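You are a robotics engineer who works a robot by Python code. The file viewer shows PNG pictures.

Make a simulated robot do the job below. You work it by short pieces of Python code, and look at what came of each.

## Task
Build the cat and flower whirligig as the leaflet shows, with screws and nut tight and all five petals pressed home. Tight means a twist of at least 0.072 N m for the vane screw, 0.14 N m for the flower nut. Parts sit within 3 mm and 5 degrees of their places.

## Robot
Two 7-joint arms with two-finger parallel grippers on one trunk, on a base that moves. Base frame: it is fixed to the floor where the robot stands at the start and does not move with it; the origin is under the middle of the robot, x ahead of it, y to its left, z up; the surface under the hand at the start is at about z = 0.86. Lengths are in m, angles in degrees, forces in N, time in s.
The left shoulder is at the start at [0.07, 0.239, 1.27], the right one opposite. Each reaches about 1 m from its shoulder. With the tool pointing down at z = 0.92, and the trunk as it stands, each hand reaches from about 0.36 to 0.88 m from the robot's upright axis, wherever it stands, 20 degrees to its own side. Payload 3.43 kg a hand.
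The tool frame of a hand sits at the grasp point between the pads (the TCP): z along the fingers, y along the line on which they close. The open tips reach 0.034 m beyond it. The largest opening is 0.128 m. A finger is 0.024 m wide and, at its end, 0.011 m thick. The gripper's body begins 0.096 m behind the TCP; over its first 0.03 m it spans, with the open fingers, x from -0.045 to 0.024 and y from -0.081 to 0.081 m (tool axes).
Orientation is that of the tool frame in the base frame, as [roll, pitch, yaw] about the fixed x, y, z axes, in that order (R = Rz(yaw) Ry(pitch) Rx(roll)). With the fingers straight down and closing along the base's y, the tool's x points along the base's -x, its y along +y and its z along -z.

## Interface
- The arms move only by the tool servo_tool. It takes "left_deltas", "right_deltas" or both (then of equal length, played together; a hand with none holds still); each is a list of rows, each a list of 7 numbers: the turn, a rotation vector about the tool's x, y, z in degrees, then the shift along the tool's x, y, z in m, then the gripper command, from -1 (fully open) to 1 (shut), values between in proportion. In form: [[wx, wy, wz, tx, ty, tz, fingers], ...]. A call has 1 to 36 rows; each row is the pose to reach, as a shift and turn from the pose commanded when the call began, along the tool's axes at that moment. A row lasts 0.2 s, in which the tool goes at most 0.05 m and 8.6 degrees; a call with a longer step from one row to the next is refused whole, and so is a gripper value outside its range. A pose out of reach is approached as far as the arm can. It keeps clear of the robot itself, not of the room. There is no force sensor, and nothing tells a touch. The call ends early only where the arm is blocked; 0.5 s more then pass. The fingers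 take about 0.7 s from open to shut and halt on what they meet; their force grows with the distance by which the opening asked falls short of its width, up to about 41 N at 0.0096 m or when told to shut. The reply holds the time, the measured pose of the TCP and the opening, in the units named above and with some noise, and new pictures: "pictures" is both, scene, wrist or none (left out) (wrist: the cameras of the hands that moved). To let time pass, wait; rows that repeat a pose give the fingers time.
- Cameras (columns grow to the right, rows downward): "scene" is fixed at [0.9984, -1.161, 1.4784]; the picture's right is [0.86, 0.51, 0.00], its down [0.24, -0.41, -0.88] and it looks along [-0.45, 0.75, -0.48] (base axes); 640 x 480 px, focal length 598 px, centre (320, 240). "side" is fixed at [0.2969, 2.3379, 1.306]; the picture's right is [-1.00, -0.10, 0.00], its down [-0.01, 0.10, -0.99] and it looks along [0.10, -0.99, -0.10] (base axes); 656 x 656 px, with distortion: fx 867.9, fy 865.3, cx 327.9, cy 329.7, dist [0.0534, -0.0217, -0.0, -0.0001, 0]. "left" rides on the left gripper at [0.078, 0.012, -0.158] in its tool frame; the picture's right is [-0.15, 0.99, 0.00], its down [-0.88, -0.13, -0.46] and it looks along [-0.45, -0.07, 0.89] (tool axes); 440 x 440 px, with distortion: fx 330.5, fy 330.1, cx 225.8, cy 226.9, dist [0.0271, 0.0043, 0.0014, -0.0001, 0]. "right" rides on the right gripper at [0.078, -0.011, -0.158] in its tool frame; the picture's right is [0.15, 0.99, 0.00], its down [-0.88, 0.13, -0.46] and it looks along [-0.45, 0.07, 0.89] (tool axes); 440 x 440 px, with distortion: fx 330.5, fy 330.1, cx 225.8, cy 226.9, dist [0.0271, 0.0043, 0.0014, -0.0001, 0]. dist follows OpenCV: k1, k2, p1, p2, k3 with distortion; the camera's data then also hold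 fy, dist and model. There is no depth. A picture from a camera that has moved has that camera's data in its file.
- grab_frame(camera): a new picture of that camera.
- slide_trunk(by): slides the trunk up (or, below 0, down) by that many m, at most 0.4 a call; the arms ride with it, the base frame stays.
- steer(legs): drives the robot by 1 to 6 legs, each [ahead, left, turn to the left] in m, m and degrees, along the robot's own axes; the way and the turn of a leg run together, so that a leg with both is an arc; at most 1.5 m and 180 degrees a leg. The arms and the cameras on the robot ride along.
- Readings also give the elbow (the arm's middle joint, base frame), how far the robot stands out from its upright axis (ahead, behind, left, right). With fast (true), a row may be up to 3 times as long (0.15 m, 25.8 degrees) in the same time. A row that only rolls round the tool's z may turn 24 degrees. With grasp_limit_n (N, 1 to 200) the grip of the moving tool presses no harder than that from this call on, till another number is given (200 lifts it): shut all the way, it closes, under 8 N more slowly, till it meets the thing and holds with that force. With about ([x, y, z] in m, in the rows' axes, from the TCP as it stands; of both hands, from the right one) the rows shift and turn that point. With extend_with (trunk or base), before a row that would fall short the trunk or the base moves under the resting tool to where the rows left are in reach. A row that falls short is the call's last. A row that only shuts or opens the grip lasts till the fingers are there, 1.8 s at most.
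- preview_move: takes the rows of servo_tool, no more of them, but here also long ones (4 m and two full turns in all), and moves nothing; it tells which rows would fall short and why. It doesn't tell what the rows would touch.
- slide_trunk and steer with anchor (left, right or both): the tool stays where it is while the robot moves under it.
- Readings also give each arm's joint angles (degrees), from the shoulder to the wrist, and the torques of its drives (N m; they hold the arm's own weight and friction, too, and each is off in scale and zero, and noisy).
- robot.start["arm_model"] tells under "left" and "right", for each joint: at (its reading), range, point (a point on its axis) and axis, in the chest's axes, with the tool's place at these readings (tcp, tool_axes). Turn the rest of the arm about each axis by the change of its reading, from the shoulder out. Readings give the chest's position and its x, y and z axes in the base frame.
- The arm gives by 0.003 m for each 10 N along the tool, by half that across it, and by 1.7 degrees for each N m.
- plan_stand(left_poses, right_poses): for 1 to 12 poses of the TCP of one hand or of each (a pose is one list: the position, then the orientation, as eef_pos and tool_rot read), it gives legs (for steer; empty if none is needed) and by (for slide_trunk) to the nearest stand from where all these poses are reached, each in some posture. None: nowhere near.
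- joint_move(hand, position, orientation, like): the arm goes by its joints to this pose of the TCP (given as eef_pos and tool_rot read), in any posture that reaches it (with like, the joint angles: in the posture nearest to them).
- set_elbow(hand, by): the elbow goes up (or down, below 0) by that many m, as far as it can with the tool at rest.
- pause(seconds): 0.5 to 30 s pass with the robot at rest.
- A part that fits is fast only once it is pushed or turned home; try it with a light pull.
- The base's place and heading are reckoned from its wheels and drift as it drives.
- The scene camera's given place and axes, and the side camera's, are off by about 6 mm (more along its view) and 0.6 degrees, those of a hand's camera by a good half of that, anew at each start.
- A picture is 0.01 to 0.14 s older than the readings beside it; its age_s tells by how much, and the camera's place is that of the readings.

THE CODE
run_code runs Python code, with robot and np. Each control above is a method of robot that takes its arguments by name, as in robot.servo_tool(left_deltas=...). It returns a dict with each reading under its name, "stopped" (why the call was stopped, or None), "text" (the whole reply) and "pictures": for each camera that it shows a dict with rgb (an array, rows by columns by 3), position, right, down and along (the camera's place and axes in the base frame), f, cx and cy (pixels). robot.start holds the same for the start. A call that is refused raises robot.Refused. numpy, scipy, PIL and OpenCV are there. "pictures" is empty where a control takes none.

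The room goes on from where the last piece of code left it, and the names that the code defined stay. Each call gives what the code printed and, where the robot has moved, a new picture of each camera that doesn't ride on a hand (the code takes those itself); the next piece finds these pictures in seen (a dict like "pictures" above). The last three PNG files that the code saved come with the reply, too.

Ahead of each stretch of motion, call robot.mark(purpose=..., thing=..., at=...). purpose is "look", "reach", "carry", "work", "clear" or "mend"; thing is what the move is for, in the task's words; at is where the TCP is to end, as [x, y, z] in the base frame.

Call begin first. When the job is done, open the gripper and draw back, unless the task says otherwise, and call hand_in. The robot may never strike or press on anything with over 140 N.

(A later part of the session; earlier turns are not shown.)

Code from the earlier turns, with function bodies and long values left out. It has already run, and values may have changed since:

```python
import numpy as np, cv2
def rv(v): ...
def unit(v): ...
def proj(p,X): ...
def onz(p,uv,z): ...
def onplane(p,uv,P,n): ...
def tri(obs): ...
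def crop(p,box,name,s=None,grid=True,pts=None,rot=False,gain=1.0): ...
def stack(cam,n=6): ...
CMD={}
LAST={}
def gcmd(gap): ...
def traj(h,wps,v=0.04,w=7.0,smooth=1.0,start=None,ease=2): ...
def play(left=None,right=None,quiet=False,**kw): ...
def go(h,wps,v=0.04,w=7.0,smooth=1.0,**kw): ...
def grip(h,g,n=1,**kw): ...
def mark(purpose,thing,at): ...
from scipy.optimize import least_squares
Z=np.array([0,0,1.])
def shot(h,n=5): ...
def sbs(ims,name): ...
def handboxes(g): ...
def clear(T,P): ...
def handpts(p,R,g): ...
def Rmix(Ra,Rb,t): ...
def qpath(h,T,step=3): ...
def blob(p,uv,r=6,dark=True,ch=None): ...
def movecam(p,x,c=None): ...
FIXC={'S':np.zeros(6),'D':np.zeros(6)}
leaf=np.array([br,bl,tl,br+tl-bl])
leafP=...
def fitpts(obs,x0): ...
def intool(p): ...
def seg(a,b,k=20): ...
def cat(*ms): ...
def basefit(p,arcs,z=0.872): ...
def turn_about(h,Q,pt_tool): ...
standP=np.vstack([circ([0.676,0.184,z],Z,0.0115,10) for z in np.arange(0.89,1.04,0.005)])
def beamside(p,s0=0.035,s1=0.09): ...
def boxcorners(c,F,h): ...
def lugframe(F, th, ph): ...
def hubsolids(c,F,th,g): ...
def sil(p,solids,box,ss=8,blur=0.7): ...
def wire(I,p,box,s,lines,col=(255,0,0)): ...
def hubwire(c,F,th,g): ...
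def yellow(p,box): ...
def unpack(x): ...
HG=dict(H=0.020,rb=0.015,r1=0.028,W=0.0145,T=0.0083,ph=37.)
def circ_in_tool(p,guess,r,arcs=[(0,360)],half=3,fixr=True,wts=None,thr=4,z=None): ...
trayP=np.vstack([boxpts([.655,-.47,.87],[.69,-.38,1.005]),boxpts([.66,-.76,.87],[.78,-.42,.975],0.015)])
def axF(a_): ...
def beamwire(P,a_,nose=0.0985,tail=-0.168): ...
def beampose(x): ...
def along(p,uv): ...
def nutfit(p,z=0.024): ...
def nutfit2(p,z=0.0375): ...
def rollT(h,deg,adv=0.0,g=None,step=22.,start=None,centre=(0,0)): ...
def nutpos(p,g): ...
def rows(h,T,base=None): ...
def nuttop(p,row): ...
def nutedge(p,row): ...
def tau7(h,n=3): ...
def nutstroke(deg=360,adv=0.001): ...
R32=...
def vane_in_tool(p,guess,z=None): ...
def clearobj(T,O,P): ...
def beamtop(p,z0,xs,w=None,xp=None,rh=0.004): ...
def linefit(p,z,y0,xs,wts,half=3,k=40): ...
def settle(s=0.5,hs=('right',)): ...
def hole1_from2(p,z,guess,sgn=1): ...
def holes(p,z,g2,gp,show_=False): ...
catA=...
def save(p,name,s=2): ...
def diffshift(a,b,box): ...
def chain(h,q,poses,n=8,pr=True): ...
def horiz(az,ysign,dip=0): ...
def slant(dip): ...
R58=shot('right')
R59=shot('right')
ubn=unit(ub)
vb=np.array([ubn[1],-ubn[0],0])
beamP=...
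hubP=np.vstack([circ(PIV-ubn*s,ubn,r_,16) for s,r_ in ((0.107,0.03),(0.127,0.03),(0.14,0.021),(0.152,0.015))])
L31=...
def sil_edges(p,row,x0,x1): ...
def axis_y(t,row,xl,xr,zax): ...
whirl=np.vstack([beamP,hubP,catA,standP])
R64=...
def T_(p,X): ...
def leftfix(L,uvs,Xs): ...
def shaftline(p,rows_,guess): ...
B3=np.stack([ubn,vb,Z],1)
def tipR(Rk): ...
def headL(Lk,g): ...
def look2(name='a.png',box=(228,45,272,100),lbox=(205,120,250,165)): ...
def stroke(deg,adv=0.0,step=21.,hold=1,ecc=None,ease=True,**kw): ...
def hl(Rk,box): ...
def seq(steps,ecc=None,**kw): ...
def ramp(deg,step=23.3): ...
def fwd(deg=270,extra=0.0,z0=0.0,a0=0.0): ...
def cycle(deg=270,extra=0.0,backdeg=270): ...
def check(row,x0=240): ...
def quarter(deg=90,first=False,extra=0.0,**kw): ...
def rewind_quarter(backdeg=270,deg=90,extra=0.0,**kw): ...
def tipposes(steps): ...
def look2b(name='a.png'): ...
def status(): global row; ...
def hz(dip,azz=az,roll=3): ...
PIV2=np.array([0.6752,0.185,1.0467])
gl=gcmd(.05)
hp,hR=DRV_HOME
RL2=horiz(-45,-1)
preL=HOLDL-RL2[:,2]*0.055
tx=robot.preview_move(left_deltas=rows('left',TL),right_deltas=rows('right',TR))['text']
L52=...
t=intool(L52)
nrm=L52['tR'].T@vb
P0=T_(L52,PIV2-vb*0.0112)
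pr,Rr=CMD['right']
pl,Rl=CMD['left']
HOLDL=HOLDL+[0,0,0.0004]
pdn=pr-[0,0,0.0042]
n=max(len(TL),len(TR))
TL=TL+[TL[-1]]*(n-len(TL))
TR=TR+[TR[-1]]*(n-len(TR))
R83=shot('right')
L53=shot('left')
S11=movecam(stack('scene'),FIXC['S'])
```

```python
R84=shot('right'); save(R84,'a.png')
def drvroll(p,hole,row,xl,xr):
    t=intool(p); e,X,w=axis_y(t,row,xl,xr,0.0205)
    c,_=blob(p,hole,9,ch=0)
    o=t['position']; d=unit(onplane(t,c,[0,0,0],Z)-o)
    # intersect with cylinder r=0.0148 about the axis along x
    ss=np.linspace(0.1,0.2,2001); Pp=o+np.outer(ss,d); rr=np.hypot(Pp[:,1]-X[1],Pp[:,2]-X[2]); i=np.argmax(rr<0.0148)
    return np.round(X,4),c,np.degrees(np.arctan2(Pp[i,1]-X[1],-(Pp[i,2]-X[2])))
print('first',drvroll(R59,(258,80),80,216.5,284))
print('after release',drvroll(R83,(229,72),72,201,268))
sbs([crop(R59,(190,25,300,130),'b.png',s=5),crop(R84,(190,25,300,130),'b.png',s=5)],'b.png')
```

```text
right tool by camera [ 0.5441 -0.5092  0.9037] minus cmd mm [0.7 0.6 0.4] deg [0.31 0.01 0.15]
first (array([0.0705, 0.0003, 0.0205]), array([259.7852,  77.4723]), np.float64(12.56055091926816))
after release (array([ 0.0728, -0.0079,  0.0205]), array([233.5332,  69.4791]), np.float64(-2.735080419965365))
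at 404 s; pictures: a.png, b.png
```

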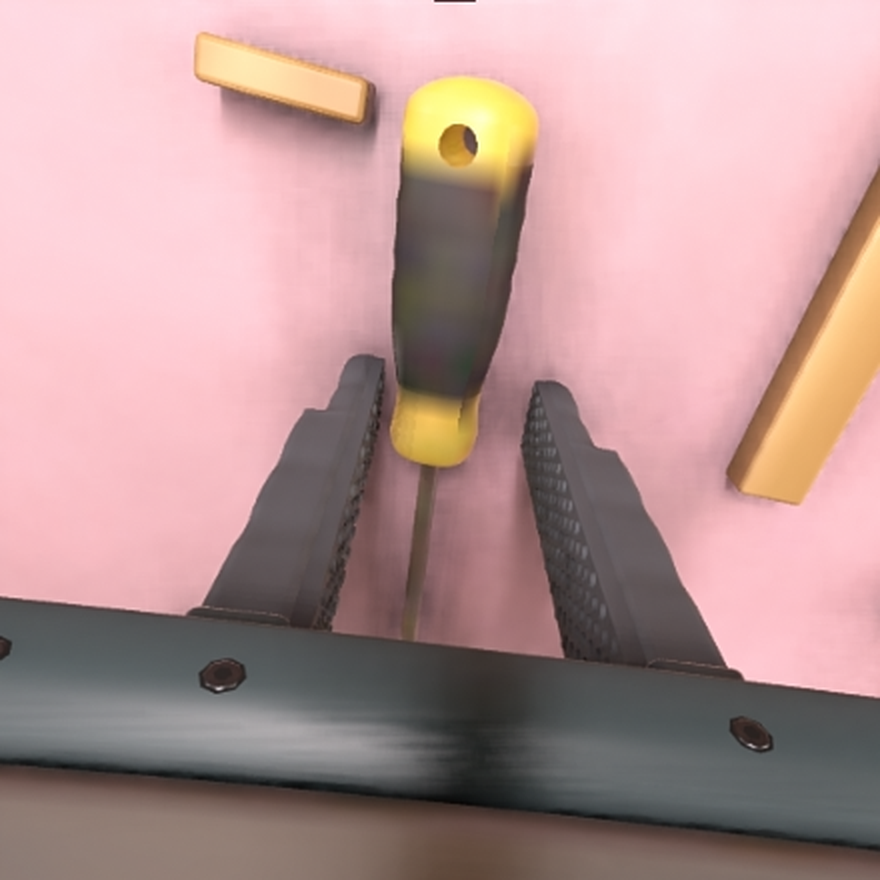

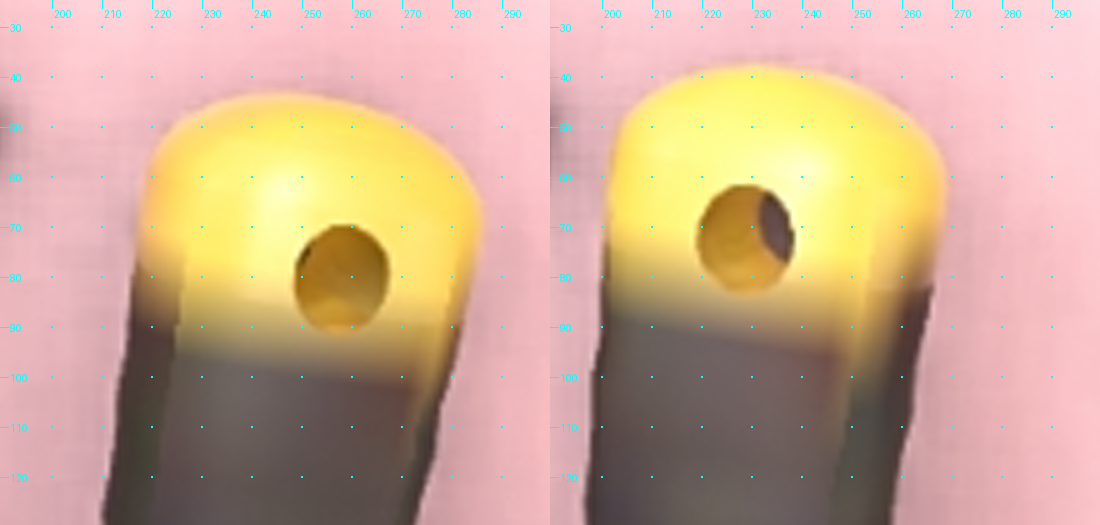

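```python
def drvroll2(p,c,row,xl,xr,zax):
    t=intool(p); e,X,w=axis_y(t,row,xl,xr,zax)
    o=t['position']; d=unit(onplane(t,c,[0,0,0],Z)-o)
    ss=np.linspace(0.1,0.3,4001); Pp=o+np.outer(ss,d); rr=np.hypot(Pp[:,1]-X[1],Pp[:,2]-X[2]); i=np.argmax(rr<0.0148)
    return np.round(p['tp']+p['tR']@X,4),round(np.degrees(np.arctan2(Pp[i,1]-X[1],-(Pp[i,2]-X[2]))),1)
print('untouched',drvroll2(R58,(243.8,76.3),76,213.5,263,0.0812))
print('gripped',drvroll2(R59,(258,80.3),80,216.5,284,0.0205))
print('now',drvroll2(R84,(228.6,72.3),72,201,268,0.0215))
crop(L31,(255,30,350,145),'a.png',s=8); crop(R32,(290,0,440,220),'b.png',s=4)
```

```text
untouched (array([ 0.5577, -0.4412,  0.882 ]), np.float64(11.9))
gripped (array([ 0.5578, -0.4391,  0.8823]), np.float64(10.3))
now (array([ 0.5502, -0.4361,  0.8826]), np.float64(-10.5))
at 404 s; pictures: a.png, b.png
```

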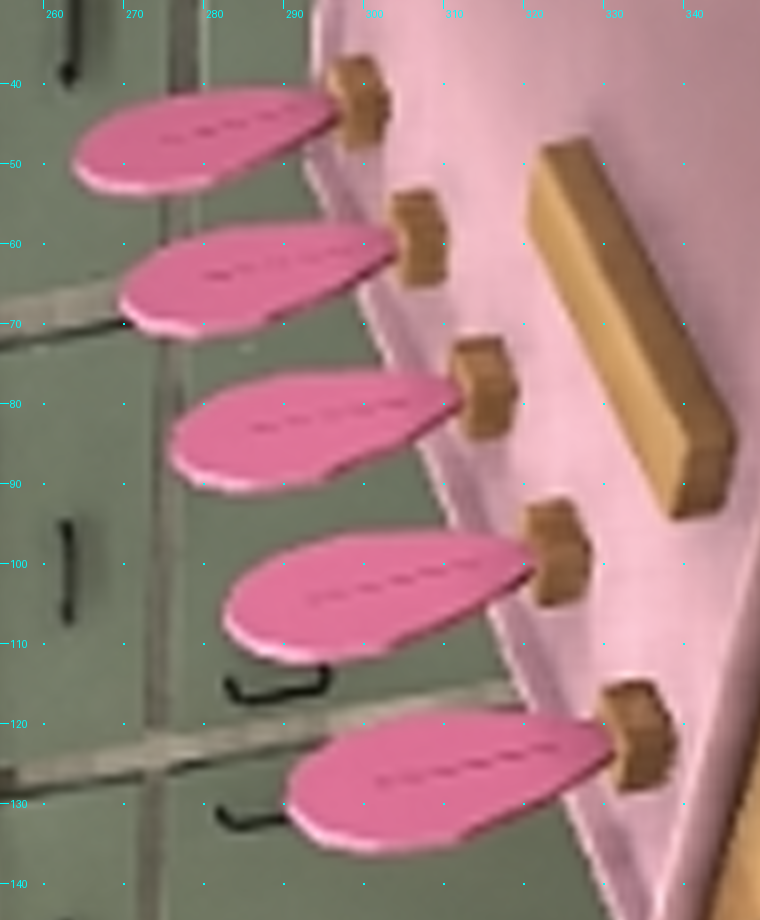

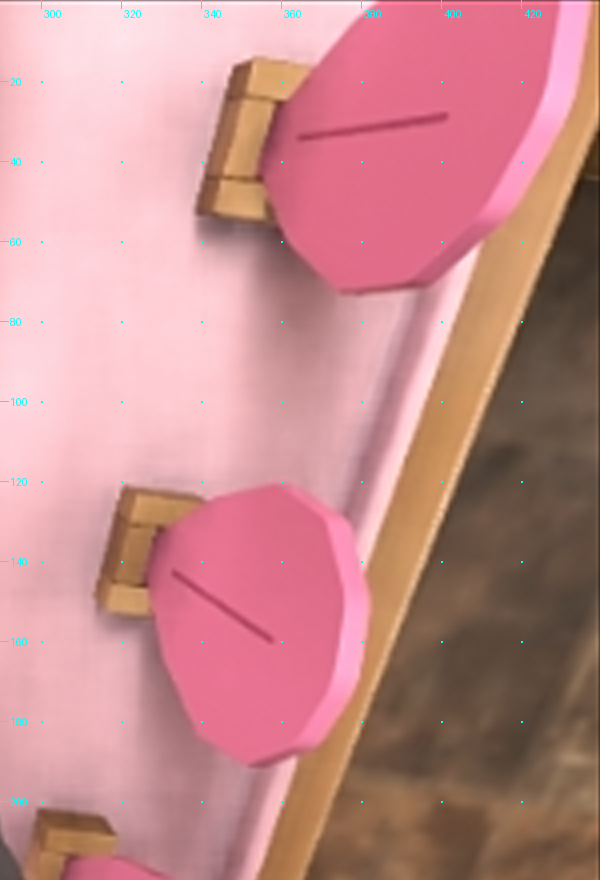

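```python
SV={'A':((276,416.5),(276.2,445)),'B':((321,391),(320.2,415.5)),'C':((362.3,361.5),(359.8,388)),'D':((398.4,338),(395,363)),'E':((430.3,319),(426.6,343))}
LV={'A':((274.7,47.3),(292,43.3)),'B':((280.3,64.3),(298.5,60.8)),'C':((286.3,83.2),(305.5,79.9)),'D':((293.2,104.6),(314,100)),'E':((301.3,127.5),(324.3,122.8))}
RV={'E':((401.5,28.8),(364.5,34.3)),'D':((357.8,160),(333,142.5))}
def sh(p,d): q=dict(p); q['position']=p['position']+d; return q
VEIN={}
for k in 'ABCDE':
    out=[]
    for j in (0,1):
        ob=[(sh(S11,-vb*0.002),SV[k][j]),(sh(L31,vb*0.002),LV[k][j])]
        if k in RV: ob.append((sh(R32,vb*0.002),RV[k][j]))
        X,e=tri(ob); out.append(X); print(k,j,X,e)
    VEIN[k]=out
print('top E',tri([(S11,(433,303.2)),(L31,(290.5,129))]),'top D',tri([(S11,(401.5,323.8)),(L31,(282.6,106)),(R32,(378.5,153))]))
print(HG)
print(lugframe(np.eye(3),0,37), lugframe(np.eye(3),90,37)); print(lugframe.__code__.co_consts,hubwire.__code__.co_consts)
```

```text
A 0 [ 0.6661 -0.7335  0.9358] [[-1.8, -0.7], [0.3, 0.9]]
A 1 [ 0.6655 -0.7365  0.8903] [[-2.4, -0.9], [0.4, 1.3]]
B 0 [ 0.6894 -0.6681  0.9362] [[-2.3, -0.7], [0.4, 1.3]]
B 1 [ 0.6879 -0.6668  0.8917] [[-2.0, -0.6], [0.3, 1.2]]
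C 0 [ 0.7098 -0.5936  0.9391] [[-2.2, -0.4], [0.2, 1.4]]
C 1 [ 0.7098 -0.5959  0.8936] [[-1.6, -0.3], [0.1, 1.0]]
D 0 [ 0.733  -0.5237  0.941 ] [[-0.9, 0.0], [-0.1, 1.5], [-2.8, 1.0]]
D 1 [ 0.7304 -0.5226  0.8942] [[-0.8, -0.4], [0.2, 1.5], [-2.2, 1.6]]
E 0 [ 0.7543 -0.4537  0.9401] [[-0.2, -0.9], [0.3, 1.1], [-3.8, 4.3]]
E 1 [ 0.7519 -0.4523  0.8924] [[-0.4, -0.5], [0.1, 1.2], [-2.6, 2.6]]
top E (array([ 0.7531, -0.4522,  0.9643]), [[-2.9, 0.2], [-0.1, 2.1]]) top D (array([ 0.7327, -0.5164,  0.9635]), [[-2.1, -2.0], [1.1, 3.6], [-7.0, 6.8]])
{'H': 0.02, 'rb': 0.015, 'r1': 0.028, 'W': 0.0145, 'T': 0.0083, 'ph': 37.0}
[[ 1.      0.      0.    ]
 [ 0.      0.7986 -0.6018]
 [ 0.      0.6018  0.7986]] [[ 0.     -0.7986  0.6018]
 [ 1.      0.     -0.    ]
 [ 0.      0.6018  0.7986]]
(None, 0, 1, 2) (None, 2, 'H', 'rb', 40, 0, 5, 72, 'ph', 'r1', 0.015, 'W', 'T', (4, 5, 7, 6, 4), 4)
at 404 s; pictures: none, as the robot has not moved
```

```python
L53s=shot('left',10)
Fh=np.stack([Z,-vb,-ubn],1)
C0=PIV2-ubn*0.1185+[0,0,0.001]
box=(155,50,280,165)
I=crop(L53s,box,'a.png',s=8,gain=1.5)
I2=I.copy(); wire(I2,L53s,box,8,hubwire(C0,Fh,-15,HG),(0,255,255)); I2.save('b.png')
```

```text
left tool by camera [0.6443 0.1277 1.0487] minus cmd mm [-0.3  1.   1.6] deg [-0.09  0.2   0.13]
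at 404 s; pictures: a.png, b.png
```

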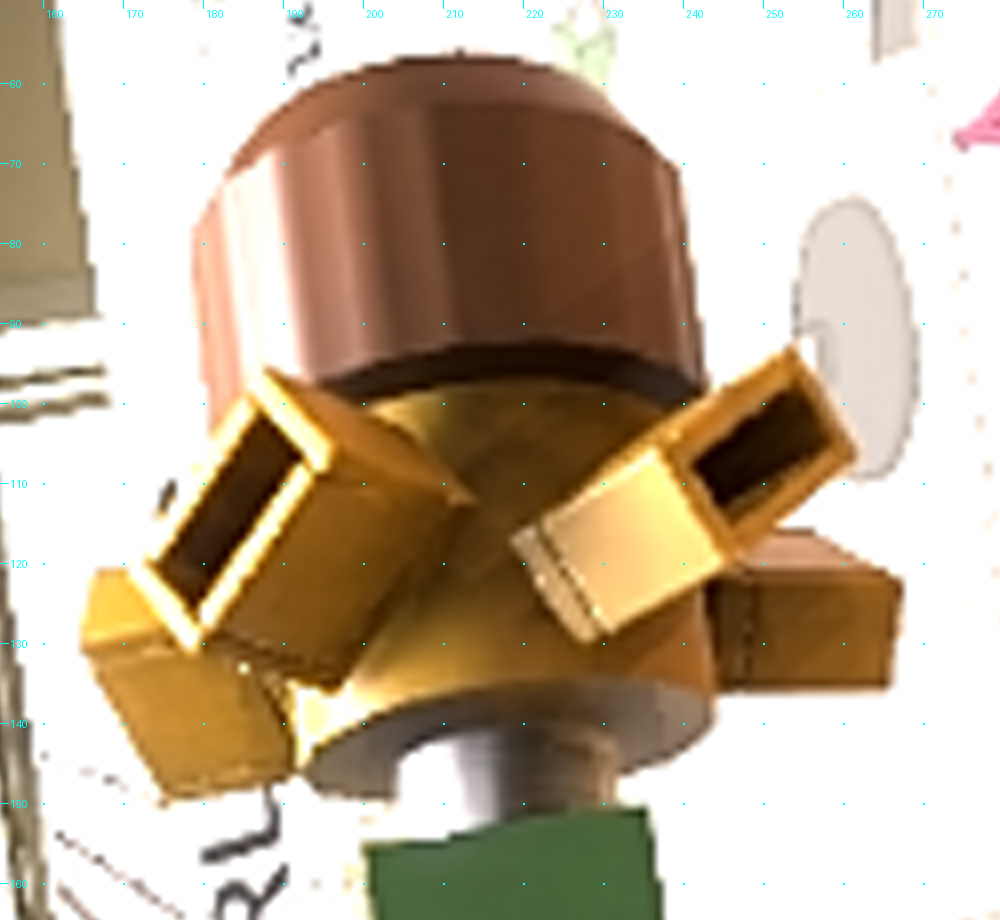

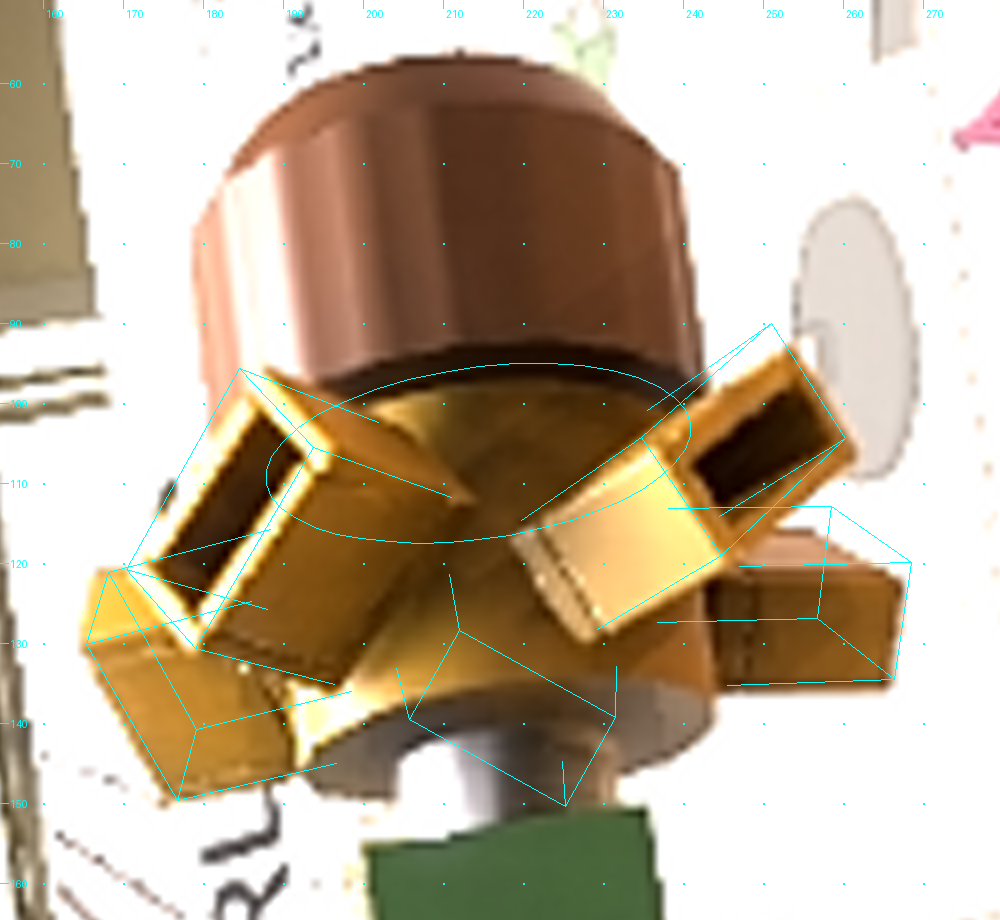

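```python
def mouth(c,F,th,ph,r1,W,T):
    L=lugframe(F,th,ph); return np.array([c+L@np.array([r1,a*W/2,b*T/2]) for a,b in ((1,1),(1,-1),(-1,-1),(-1,1))])
obsL={1:([(187.3,95.4),(196.0,107.0),(178.8,131.3),(170.2,120.2)],[(187.2,100.0),(192.5,107.0),(179.3,125.7),(174.3,119.8)]),
      2:([(253.6,92.6),(261.8,106.0),(245.3,120.5),(237.3,105.3)],[(252.7,97.0),(258.2,105.0),(246.2,115.4),(241.3,106.8)]),
      0:([(166.4,120.8),(164.6,130.6),(175.0,150.3)],[]),3:([(256.0,115.8),(267.4,122.0),(266.0,135.7)],[])}
def unp(x):
    c=C0+B3@x[:3]; F=rv(np.radians(x[10])*Z)@rv(np.radians(x[11])*vb)@Fh
    return c,F
def resid(x):
    c,F=unp(x); out=[]
    for k,(o,i) in obsL.items():
        for pts_,W_,T_2 in ((o,x[6],x[7]),(i,x[8],x[9])):
            if not pts_: continue
            pj=proj(L53s,mouth(c,F,x[3]+72*k,x[4],x[5],W_,T_2))
            for q in pts_:
                j=np.argmin(np.linalg.norm(pj-q,axis=1)); out+=list(pj[j]-q)
    return np.r_[out,x[1]/0.003,x[10]/2,x[11]/1.5]
x0=np.array([0,0,0,-15,37,0.028,0.0145,0.0083,0.011,0.0045,0,0.])
s=least_squares(resid,x0,x_scale=[.001]*3+[1,1]+[.001]*5+[1,1]); print(np.round(s.x,4),np.abs(s.fun).max(),s.fun.std())
cov=np.linalg.inv(s.jac.T@s.jac)*s.fun.var(); print(np.round(np.sqrt(np.diag(cov)),4))
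HC,HF=unp(s.x); HX=s.x.copy()
HG2={'H':0.02,'rb':0.015,'r1':s.x[5],'W':s.x[6],'T':s.x[7],'ph':s.x[4]}
print(HC,HF)
I2=I.copy(); wire(I2,L53s,box,8,hubwire(HC,HF,s.x[3],HG2),(0,255,255)); I2.save('b.png')
bx=(160,250,270,320); I3_=crop(R64,bx,'a.png',s=8); wire(I3_,R64,bx,8,hubwire(HC,HF,s.x[3],HG2),(0,255,255)); I3_.save('a.png')
```

```text
[  0.0006   0.       0.0004 -11.872   34.1088   0.0281   0.0151   0.008    0.0115   0.0048  -0.0156   0.0488] 0.9415370090418236 0.35318508940855214
[0.0004 0.0011 0.0001 0.1454 0.3327 0.0002 0.0002 0.0001 0.0002 0.0001 0.7048 0.5283]
[0.6422 0.0718 1.0481] [[-0.   -0.96 -0.28]
 [-0.    0.28 -0.96]
 [ 1.    0.   -0.  ]]
at 404 s; pictures: b.png, a.png
```

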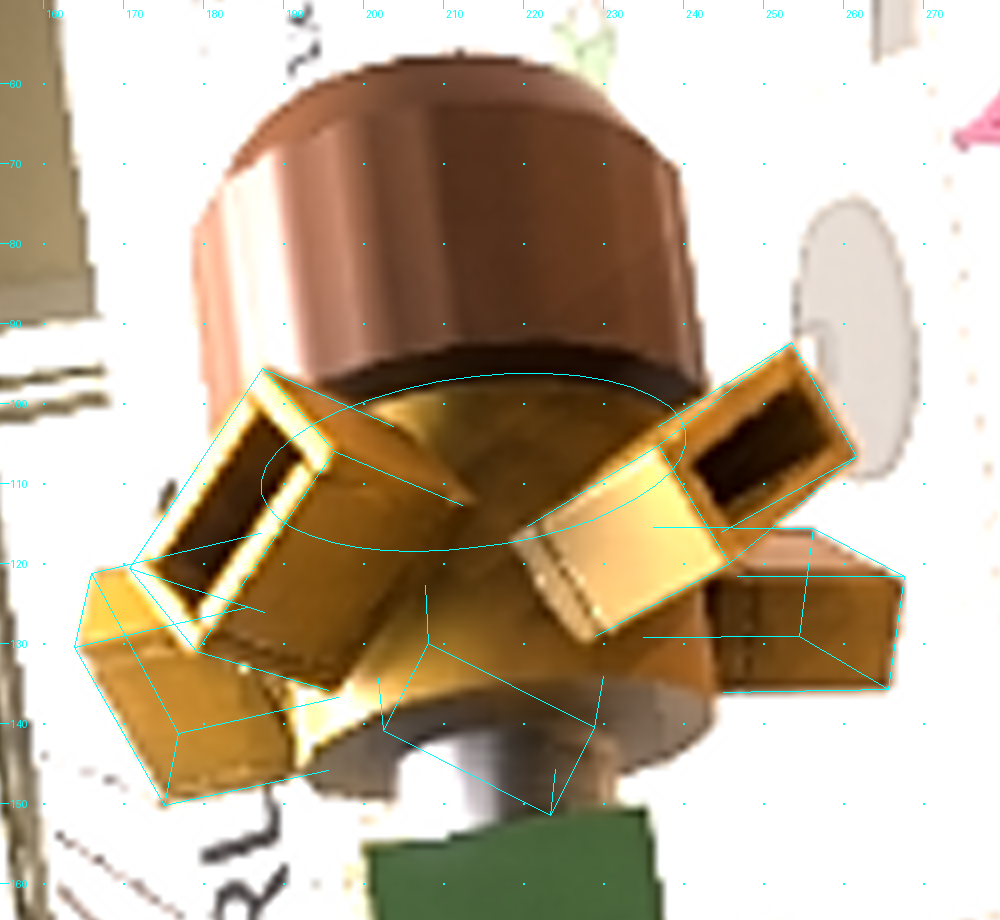

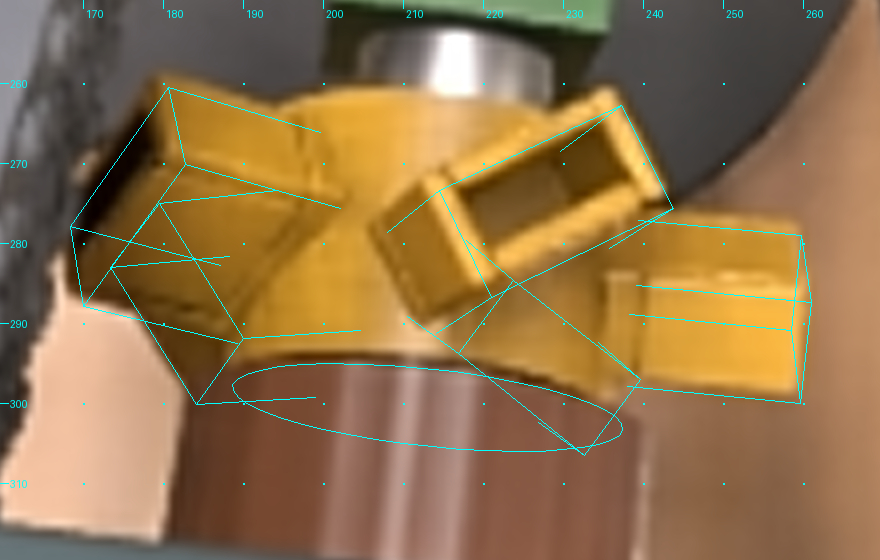

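```python
PH=34.5; TH=35.
def sock(phi,c=None,F=None):
    """origin at the hub's centre; columns r,w,n ; phi>0 = far side"""
    F=HF if F is None else F
    L=lugframe(F,-phi,PH); r=L[:,0]; w=-L[:,1]; return np.stack([r,w,np.cross(r,w)],1)
def handfor(S,th=TH):
    r,w=S[:,0],S[:,1]; c,s_=np.cos(np.radians(th)),np.sin(np.radians(th))
    z=-(c*r-s_*w); x=-(c*w+s_*r); return np.stack([x,np.cross(z,x),z],1)
PET={'E':np.array([0.7535,-0.452,0.8655]),'D':np.array([0.732,-0.5225,0.8655]),'C':np.array([0.710,-0.594,0.8655]),'B':np.array([0.689,-0.666,0.8655]),'A':np.array([0.667,-0.737,0.8655])}
rowd=unit(PET['E']-PET['A']); print(np.degrees(np.arctan2(rowd[1],rowd[0])))
Stray=np.stack([Z,-rowd,np.cross(Z,-rowd)],1); Rtray=handfor(Stray)
GL=0.068; GZ=0.012
def grasp_at(base,S,th=TH):
    R=handfor(S,th); return base+S[:,0]*GL-R[:,2]*GZ,R
LH2=handpts(*CMD['left'],gcmd(.0195))
print(sock(0)[:,1],Rtray)
q=np.array(LAST['r']['right_joint angles'])
for k in 'EA':
    p_,R_=grasp_at(PET[k],Stray)
    chain('right',q,[CMD['right'],(p_+[0,0,.1],R_),(p_,R_)]); print(k,clear([(p_,R_,gcmd(.03))],leafP),clear([(p_,R_,gcmd(.03))],trayP))
p_,R_=grasp_at(PET['E'],Stray); q0=chain('right',q,[CMD['right'],(p_+[0,0,.1],R_)],pr=False)[-1]
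for phi in (12,0,36,72,-36,-72):
    S=sock(phi); p2,R2=grasp_at(HC+S[:,0]*0.017,S); p3=p2+S[:,0]*0.04
    print('phi',phi); chain('right',q0,[(p_+[0,0,.1],R_),(np.array([0.68,-0.2,1.17]),Rmix(R_,R2,.5)),(p3,R2),(p2,R2)],n=12)
    print('   ',clear([(p2,R2,gcmd(.02))],LH2),clear([(p2,R2,gcmd(.02)),(p3,R2,gcmd(.02))],leafP),clear([(p2,R2,gcmd(.02))],np.vstack([catA,beamP])))
print(leaf)
```

```text
73.11649597507495
[0.9498 0.313  0.    ] [[ 0.2379  0.9569 -0.1666]
 [ 0.7838 -0.2904 -0.5489]
 [-0.5736  0.     -0.8192]]
right [ 0.755 -0.445  1.043] [  94.   66. -101.   90. -111.  110.  -42.] 0.0007 0.0
right [ 0.755 -0.445  0.943] [  84.   63. -103.   86. -113.   99.  -38.] 0.0001 0.0
E (np.float64(0.0), 0, 'body2') (np.float64(0.0), 0, 'f1')
right [ 0.669 -0.73   1.043] [  89.   84.  -95.   70. -122.   93.  -77.] 0.0012 0.0
right [ 0.669 -0.73   0.943] [  79.   81. -101.   66. -118.   80.  -70.] 0.0003 0.0
A (np.float64(0.2546), 0, 'cam') (np.float64(0.0), 0, 'f1')
phi 12
right [ 0.68 -0.2   1.17] [107.  60. -90. 131. -99. 110. -59.] 0.0005 0.0
right [0.663 0.062 1.181] [102.  40. -82. 130. -97.  86. -96.] 0.0004 0.0
right [0.655 0.064 1.142] [  99.   40.  -85.  133. -102.   85.  -92.] 0.0001 0.0
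    (np.float64(0.0405), 0, 'f1') (np.float64(0.1939), 0, 'f2') (np.float64(0.0515), 0, 'f1')
phi 0
right [ 0.68 -0.2   1.17] [ 110.   58.  -96.  134. -103.  112.  -56.] 0.0006 0.0
right [0.636 0.07  1.183] [ 108.   35.  -88.  139. -106.   90.  -84.] 0.0003 0.0
right [0.636 0.07  1.143] [ 104.   35.  -92.  141. -113.   90.  -81.] 0.0001 0.0
    (np.float64(0.0386), 0, 'f1') (np.float64(0.2107), 0, 'f2') (np.float64(0.0512), 0, 'f1')
phi 36
right [ 0.68 -0.2   1.17] [105.  63. -87. 123. -88. 106. -65.] 0.0004 0.0
right [0.713 0.047 1.161] [  94.   43.  -78.  108.  -77.   84. -115.] 0.0005 0.0
right [0.69  0.054 1.128] [  92.   43.  -80.  113.  -81.   81. -111.] 0.0001 0.0
    (np.float64(0.0372), 0, 'f1') (np.float64(0.153), 0, 'body') (np.float64(0.0472), 0, 'f1')
phi 72
right [ 0.68 -0.2   1.17] [102.  66. -84. 111. -73. 102. -70.] 0.0004 0.0
right [0.763 0.033 1.095] [  81.   36.  -75.   73.  -54.   96. -135.] 0.0012 0.0
right [0.726 0.043 1.083] [  79.   39.  -75.   82.  -54.   91. -130.] 0.0002 0.0
    (np.float64(0.0412), 0, 'f1') (np.float64(0.015), 1, 'body') (np.float64(0.0459), 0, 'f1')
phi -36
right [ 0.68 -0.2   1.17] [ 123.   45. -125.  141. -114.  113.  -36.] 0.0015 0.0
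right [0.561 0.092 1.154] [ 120.   -9. -115.  142. -109.  113.  -39.] 37.0458 11.7
right [0.583 0.085 1.122] [ 116.   -9. -123.  142. -119.  113.  -38.] 35.8731 10.19
    (np.float64(0.0299), 0, 'body') (np.float64(0.2505), 0, 'f2') (np.float64(0.0472), 0, 'f1')
phi -72
right [ 0.68 -0.2   1.17] [ 127.   24. -145.  140. -112.  113.  -13.] 4.1522 2.86
right [0.516 0.104 1.084] [ 119.  -21. -130.  142. -116.  113.  -34.] 68.478 28.01
right [0.553 0.094 1.072] [ 116.  -21. -139.  142. -124.  113.  -31.] 67.6245 24.67
    (np.float64(0.0), 0, 'body') (np.float64(0.2595), 0, 'f1') (np.float64(0.0492), 0, 'f1')
[[ 0.6799 -0.2564  0.858 ]
 [ 0.7987  0.1429  0.8658]
 [ 0.9346  0.0996  1.1249]
 [ 0.8158 -0.2997  1.1171]]
at 404 s; pictures: none, as the robot has not moved
```

```python
lf=np.array(leaf); e1=lf[1]-lf[0]; e2=lf[3]-lf[0]
leafD=np.array([lf[0]+e1*a+e2*b for a in np.linspace(0,1,60) for b in np.linspace(0,1,45)])
for k,ths in (('E',(0,8,12,16,20)),('D',(20,25,30,35)),('B',(45,50,55))):
    for th in ths:
        p_,R_=grasp_at(PET[k],Stray,th)
        print(k,th,clear([(p_,R_,gcmd(.03)),(p_-R_[:,2]*.06,R_,gcmd(.03)),(p_+Z*.04,R_,gcmd(.03))],leafD))
for phi in (66,72,78):
  for th in (40,50,55):
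    S=sock(phi); p2,R2=grasp_at(HC+S[:,0]*0.017,S,th); p3=p2+S[:,0]*0.025
    print(phi,th,clear([(p2,R2,gcmd(.02)),(p3,R2,gcmd(.02))],leafD),clear([(p2-R2[:,2]*.06,R2,gcmd(.02))],leafD))
try: print(handboxes(gcmd(.02)))
except Exception as e: print(e)
```

```text
E 0 (np.float64(0.0588), 0, 'cam')
E 8 (np.float64(0.0317), 0, 'cam')
E 12 (np.float64(0.0171), 1, 'cam')
E 16 (np.float64(0.0019), 1, 'cam')
E 20 (np.float64(0.0), 0, 'cam')
D 20 (np.float64(0.0554), 1, 'cam')
D 25 (np.float64(0.0327), 1, 'cam')
D 30 (np.float64(0.0106), 1, 'cam')
D 35 (np.float64(0.0), 1, 'cam')
B 45 (np.float64(0.1125), 1, 'body2')
B 50 (np.float64(0.0932), 1, 'body2')
B 55 (np.float64(0.0787), 1, 'body2')
66 40 (np.float64(0.0542), 1, 'body') (np.float64(0.0686), 0, 'body')
66 50 (np.float64(0.0725), 1, 'body') (np.float64(0.095), 0, 'body')
66 55 (np.float64(0.0814), 1, 'body') (np.float64(0.1084), 0, 'body')
72 40 (np.float64(0.0349), 1, 'body') (np.float64(0.0462), 0, 'body')
72 50 (np.float64(0.0555), 1, 'body') (np.float64(0.074), 0, 'body')
72 55 (np.float64(0.0644), 1, 'body') (np.float64(0.0876), 0, 'body')
78 40 (np.float64(0.0129), 1, 'body2') (np.float64(0.0223), 0, 'body')
78 50 (np.float64(0.038), 1, 'body') (np.float64(0.0532), 0, 'body')
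78 55 (np.float64(0.0488), 1, 'body') (np.float64(0.0683), 0, 'body')
{'f1': ([-0.012, 0.01, -0.0], [0.012, 0.023, 0.034]), 'f2': ([-0.012, -0.023, 0], [0.012, -0.01, 0.034]), 'f1b': ([-0.014, 0.01, -0.096], [0.014, 0.03, 0]), 'f2b': ([-0.014, -0.03, -0.096], [0.014, -0.01, 0]), 'body': ([-0.045, -0.081, -0.126], [0.024, 0.081, -0.096]), 'body2': ([-0.05, -0.06, -0.27], [0.05, 0.06, -0.126]), 'cam': ([0.03, -0.035, -0.2], [0.105, 0.035, -0.14])}
at 404 s; pictures: none, as the robot has not moved
```

```python
def petpts(b,S=None):
    S=Stray if S is None else S
    return np.array([b+S[:,0]*h+S[:,1]*w_*min(0.0225,0.005+h*0.4) for h in np.linspace(0,0.098,15) for w_ in np.linspace(-1,1,7)])
LEFTP=list('ABCDE')
pr,Rr=CMD['right']
pE,RE=grasp_at(PET['E'],Stray,8); preE=pE-RE[:,2]*0.064
T=traj('right',[(pr+[0,0,.035],Rr,gcmd(.045),.6),(pr+[0.03,0.01,.11],Rr,gcmd(.04)),(preE+[-0.02,-0.005,0.02],RE,gcmd(.03)),(preE,RE,gcmd(.028),.5)],v=.04)
allpet=np.vstack([petpts(PET[k]) for k in LEFTP])
print(len(T),clear(T,allpet),clear(T,leafD))
mark('reach','petal 1',pE)
play(right=T)
R85=shot('right'); save(R85,'a.png')
```

```text
13 (np.float64(0.0172), 11, 'f1') (np.float64(0.0336), 12, 'cam')
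right t 406.9 [ 0.7581 -0.4412  1.0087] [-180.     8.1   73.3] gap 0.0279 err mm [ 1.5  0.7 -0.1] deg [-0.1   0.03  0.18]
   q [88.6, 74.9, -92.6, 88.8, -96.6, 91.2, -49.3] tau [15.95, 0.85, 10.06, 0.98, -0.45, -0.06, 0.14] elb [0.4425, -0.5147, 1.2697]
right tool by camera [ 0.7571 -0.4417  1.009 ] minus cmd mm [0.5 0.1 0.2] deg [-0.06 -0.01  0.08]
at 407 s; pictures: scene, side, a.png
```

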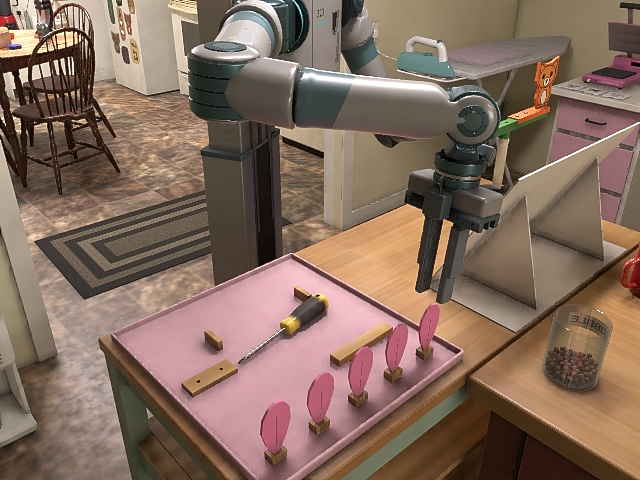

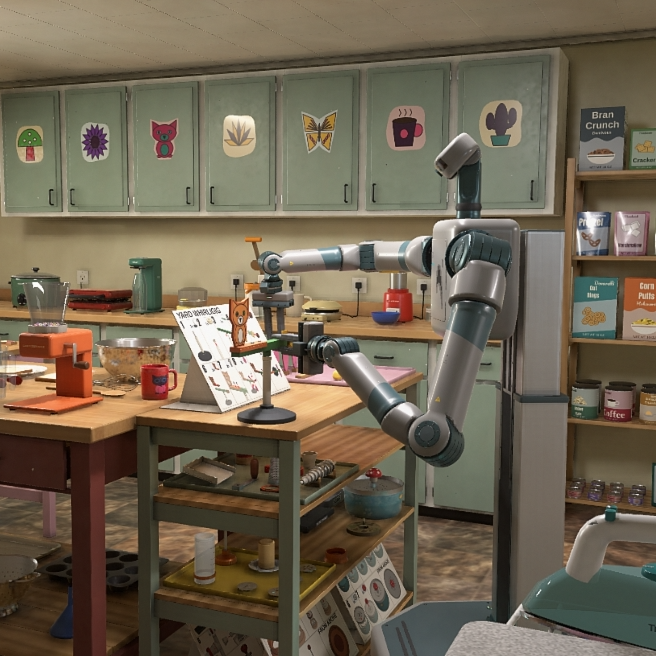

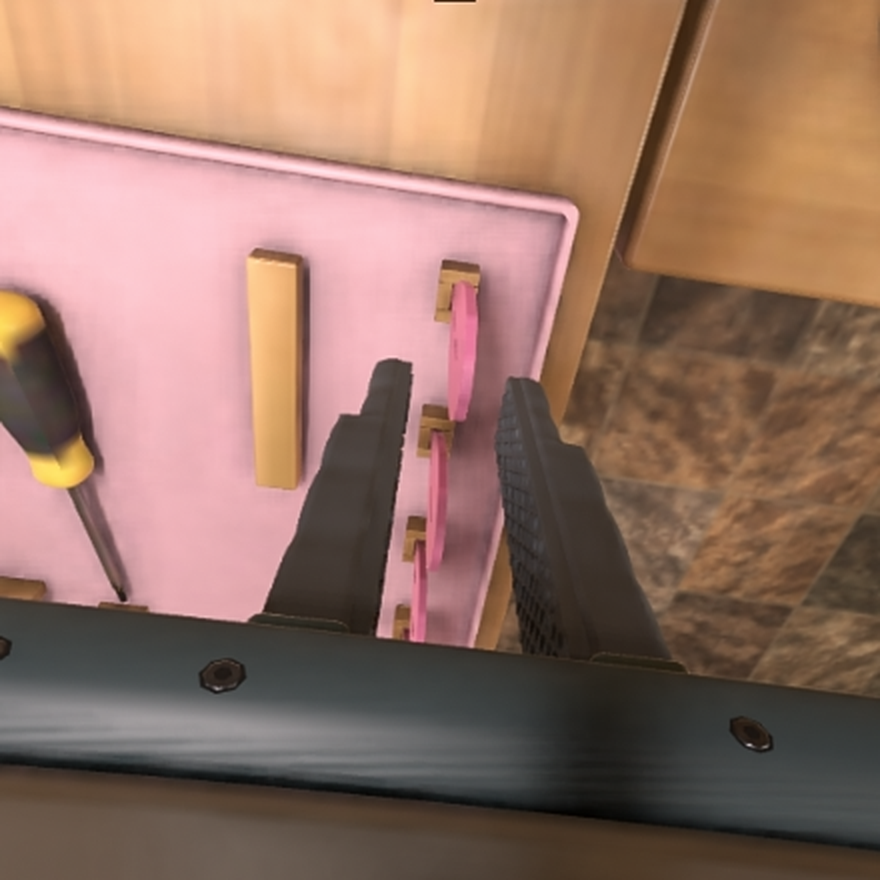

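```python
crop(R85,(195,120,255,235),'a.png',s=9)
for k in 'EDCB':
    print(k,proj(R85,PET[k]+Z*0.014),proj(R85,PET[k]+Z*0.098))
```

```text
E [[227.4041 151.7868]] [[225.4249 200.6066]]
D [[216.1191 221.2856]] [[211.4451 280.7355]]
C [[207.0744 275.8538]] [[200.9241 339.8107]]
B [[200.7003 319.648 ]] [[193.9466 385.0276]]
at 407 s; pictures: a.png
```

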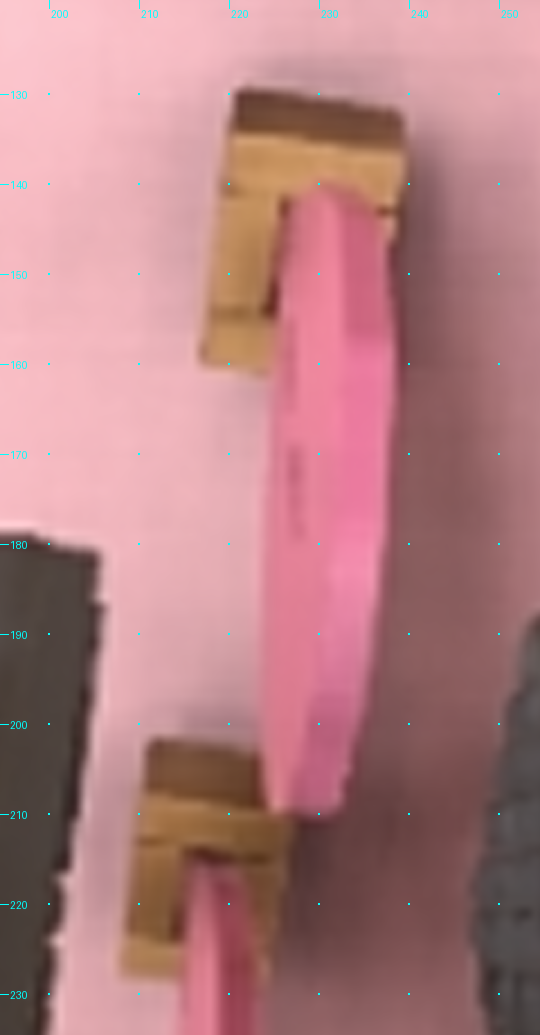

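```python
hE=onz(R85,(228.2,148.3),0.879); hD=onz(R85,(217.5,218.6),0.879); hC=onz(R85,(208.0,273.0),0.879)
print(hE,hD,hC,np.linalg.norm(hE-hD),np.linalg.norm(hD-hC),np.degrees(np.arctan2(*(hE-hC)[1::-1])))
print('height check',onz(R85,(230,130.8),0.8655),onz(R85,(229.7,135.6),0.879))
rowd=unit((hE-hC)*[1,1,0]); sp=np.linalg.norm(hE-hC)/2
for i,k in enumerate('EDCBA'): PET[k]=np.r_[(hE-rowd*sp*i)[:2],0.8655]
Stray=np.stack([Z,-rowd,np.cross(Z,-rowd)],1)
err=R85['tp']-CMD['right'][0]
pE,RE=grasp_at(PET['E'],Stray,8); pE=pE-np.r_[(err[:2]+np.array([0.0015,0.0007]))/2,0]+RE[:,1]*0.0005
mark('reach','petal 1',pE)
go('right',[(pE-RE[:,2]*.03,RE,gcmd(.022),.7),(pE,RE,gcmd(.016),.4)])
grip('right',1,grasp_limit_n=40)
R86=shot('right'); S12=movecam(stack('scene'),FIXC['S'])
sbs([crop(R86,(195,120,255,235),'a.png',s=8),crop(S12,(400,290,460,370),'a.png',s=10)],'a.png')
```

```text
[ 0.7546 -0.4492  0.879 ] [ 0.7338 -0.5198  0.879 ] [ 0.7117 -0.5903  0.879 ] 0.07367847118309467 0.07388056271221008 73.08919556257365
height check [ 0.7575 -0.4387  0.8655] [ 0.7574 -0.4382  0.879 ]
right t 408.7 [ 0.755  -0.4481  0.9456] [-179.8    8.    73.2] gap 0.0165 err mm [0.4 0.  0.2] deg [0.06 0.19 0.08]
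   q [82.2, 74.2, -94.0, 86.7, -97.7, 83.5, -49.7] tau [16.39, 2.83, 9.33, 0.78, -0.41, 0.03, 0.02] elb [0.4453, -0.5084, 1.2486]
right t 409.2 [ 0.7549 -0.4482  0.9453] [179.9   7.7  73.2] gap 0.0029 err mm [ 0.3 -0.1 -0.1] deg [ 0.26 -0.18  0.12]
   q [82.1, 74.3, -93.9, 86.6, -97.5, 83.2, -49.8] tau [16.54, 2.4, 10.52, 0.19, -0.42, -0.26, -0.07] elb [0.4454, -0.5119, 1.2511]
right tool by camera [ 0.7555 -0.4479  0.9468] minus cmd mm [0.9 0.2 1.4] deg [ 0.42 -0.16  0.24]
at 409 s; pictures: scene, side, a.png
```

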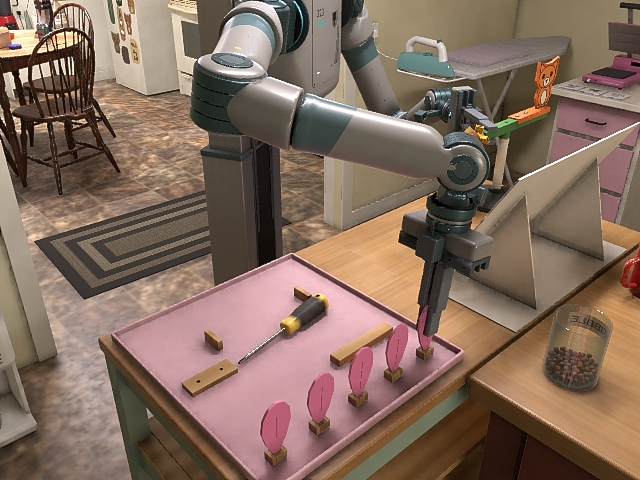

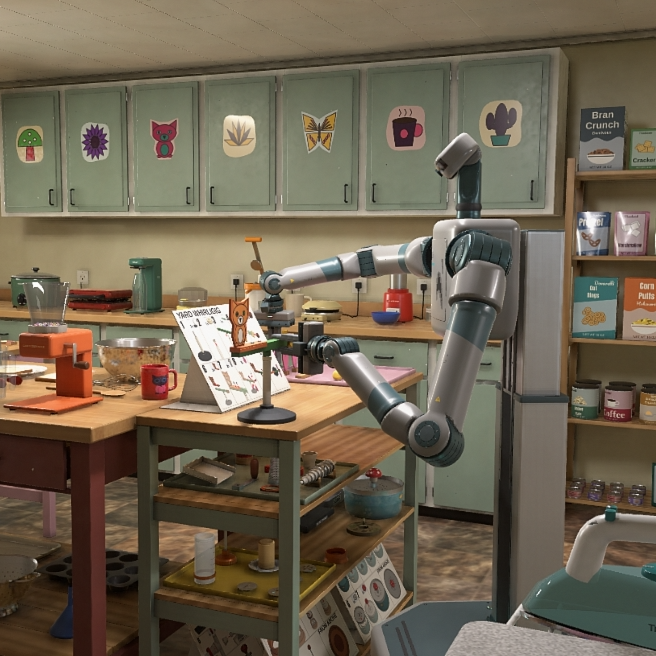

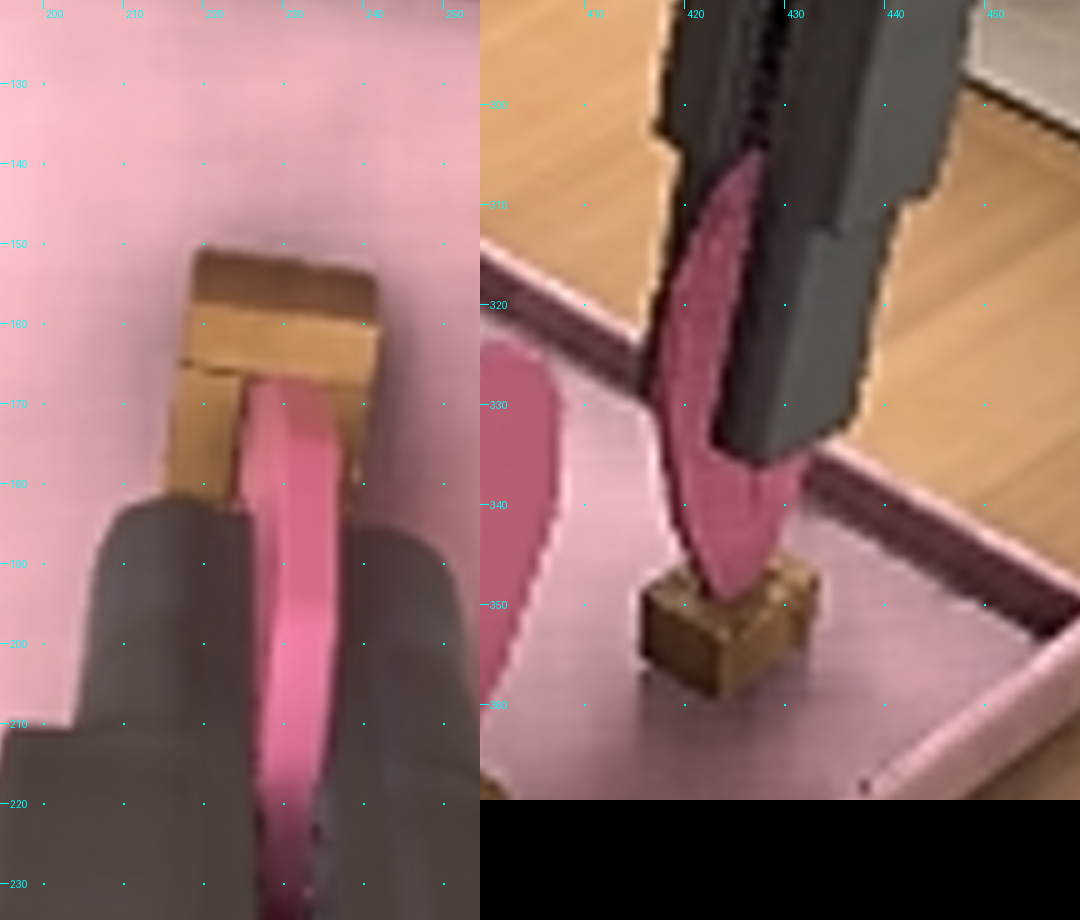

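```python
def inhand(th):
    R=handfor(np.eye(3),th); return -R.T@np.array([GL,0,0])+np.array([0,0,GZ]), R.T
def target(S,rr,PB,SP,c=None):
    c=HC if c is None else c
    R=S@SP.T; return c+S[:,0]*rr-R@PB,R
def petO(PB,SP): return np.array([PB+SP[:,0]*h+SP[:,1]*w_*min(0.0225,0.005+h*0.4) for h in np.linspace(0,0.098,15) for w_ in np.linspace(-1,1,7)])
PB,SP=inhand(8); print(PB,SP)
LEFTP.remove('E')
phi=11.9; S=sock(phi)
pT,RT=target(S,0.028+0.012,PB,SP); pT=pT-np.array([0.0012,0,0.001])
pr,Rr=CMD['right']
T=traj('right',[(pr+Z*.022,Rr,1,.3),(pr+np.array([-0.02,0.0,.08]),Rr,1,.8),(np.array([0.68,-0.30,1.14]),Rmix(Rr,RT,.3),1),(np.array([0.655,-0.08,1.205]),Rmix(Rr,RT,.78),1),(pT+S[:,0]*0.025,RT,1,.7),(pT,RT,1,.35)],v=.042,w=7.8)
allpet=np.vstack([petpts(PET[k]) for k in LEFTP])
print(len(T),clear(T,leafD),clear(T,LH2),clearobj(T,petO(PB,SP),np.vstack([hubP,beamP,LH2])),clearobj(T,petO(PB,SP),allpet),clearobj(T,petO(PB,SP),leafD))
tx=robot.preview_move(right_deltas=rows('right',T))['text']; print(tx)
qpath('right',T,6)
```

```text
[0.0095 0.     0.0793] [[-0.1392 -0.9903 -0.    ]
 [-0.      0.      1.    ]
 [-0.9903  0.1392 -0.    ]]
26 (np.float64(0.0295), 0, 'cam') (np.float64(0.0636), 25, 'f1') (np.float64(0.0113), 25) (np.float64(0.0274), 3) (np.float64(0.0863), 8)
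every row is in reach
[ 0.724 -0.42   1.046] [ 90.  78. -89.  97. -95.  96. -52.] 0.0 [ 0.42 -0.52  1.28]
[ 0.674 -0.243  1.157] [100.  70. -82. 116. -81. 104. -69.] 0.0 [ 0.47 -0.49  1.31]
[ 0.657 -0.073  1.202] [101.  51. -77. 117. -72. 102. -92.] 0.0 [ 0.57 -0.4   1.34]
[0.665 0.064 1.173] [  96.   34.  -77.  109.  -75.   98. -110.] 0.0 [ 0.63 -0.28  1.32]
[0.663 0.064 1.165] [  95.   34.  -77.  110.  -76.   97. -110.] 0.0 [ 0.63 -0.28  1.32]
at 409 s; pictures: scene, side
```

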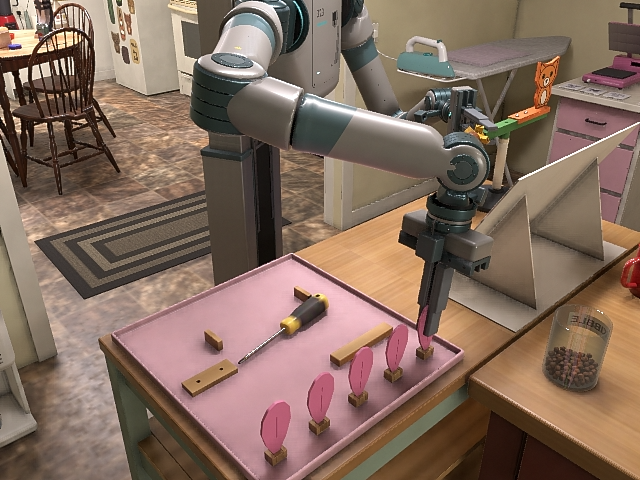

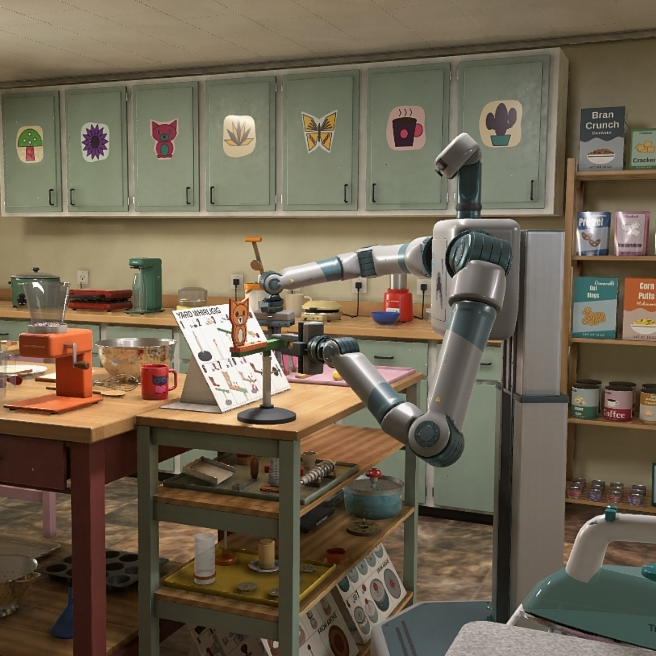

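```python
mark('carry','petal 1',pT-S[:,0]*0.023)
play(right=T+[T[-1]])
R87=shot('right',8); L54=shot('left',8); save(R87,'a.png'); save(L54,'b.png')
sbs([crop(R87,(185,115,275,215),'c1.png',s=8),crop(L54,(80,85,200,185),'c1.png',s=8)],'c1.png')
```

```text
right t 415.4 [0.6638 0.0652 1.1663] [ 173.3   -1.8 -162.2] gap 0.0029 err mm [0.6 0.9 1.6] deg [ 0.   -0.04 -0.08]
   q [97.3, 34.0, -78.5, 110.3, -74.9, 96.6, -109.0] tau [24.38, -0.84, 8.73, -0.67, -0.2, -0.12, -0.05] elb [0.6341, -0.2871, 1.3257]
right tool by camera [0.6653 0.0633 1.1662] minus cmd mm [ 2.2 -1.1  1.5] deg [ 0.    0.01 -0.02]
left tool by camera [0.644  0.1283 1.0485] minus cmd mm [-0.7  1.6  1.4] deg [-0.17  0.17 -0.02]
at 415 s; pictures: scene, side, a.png, b.png, c1.png
```

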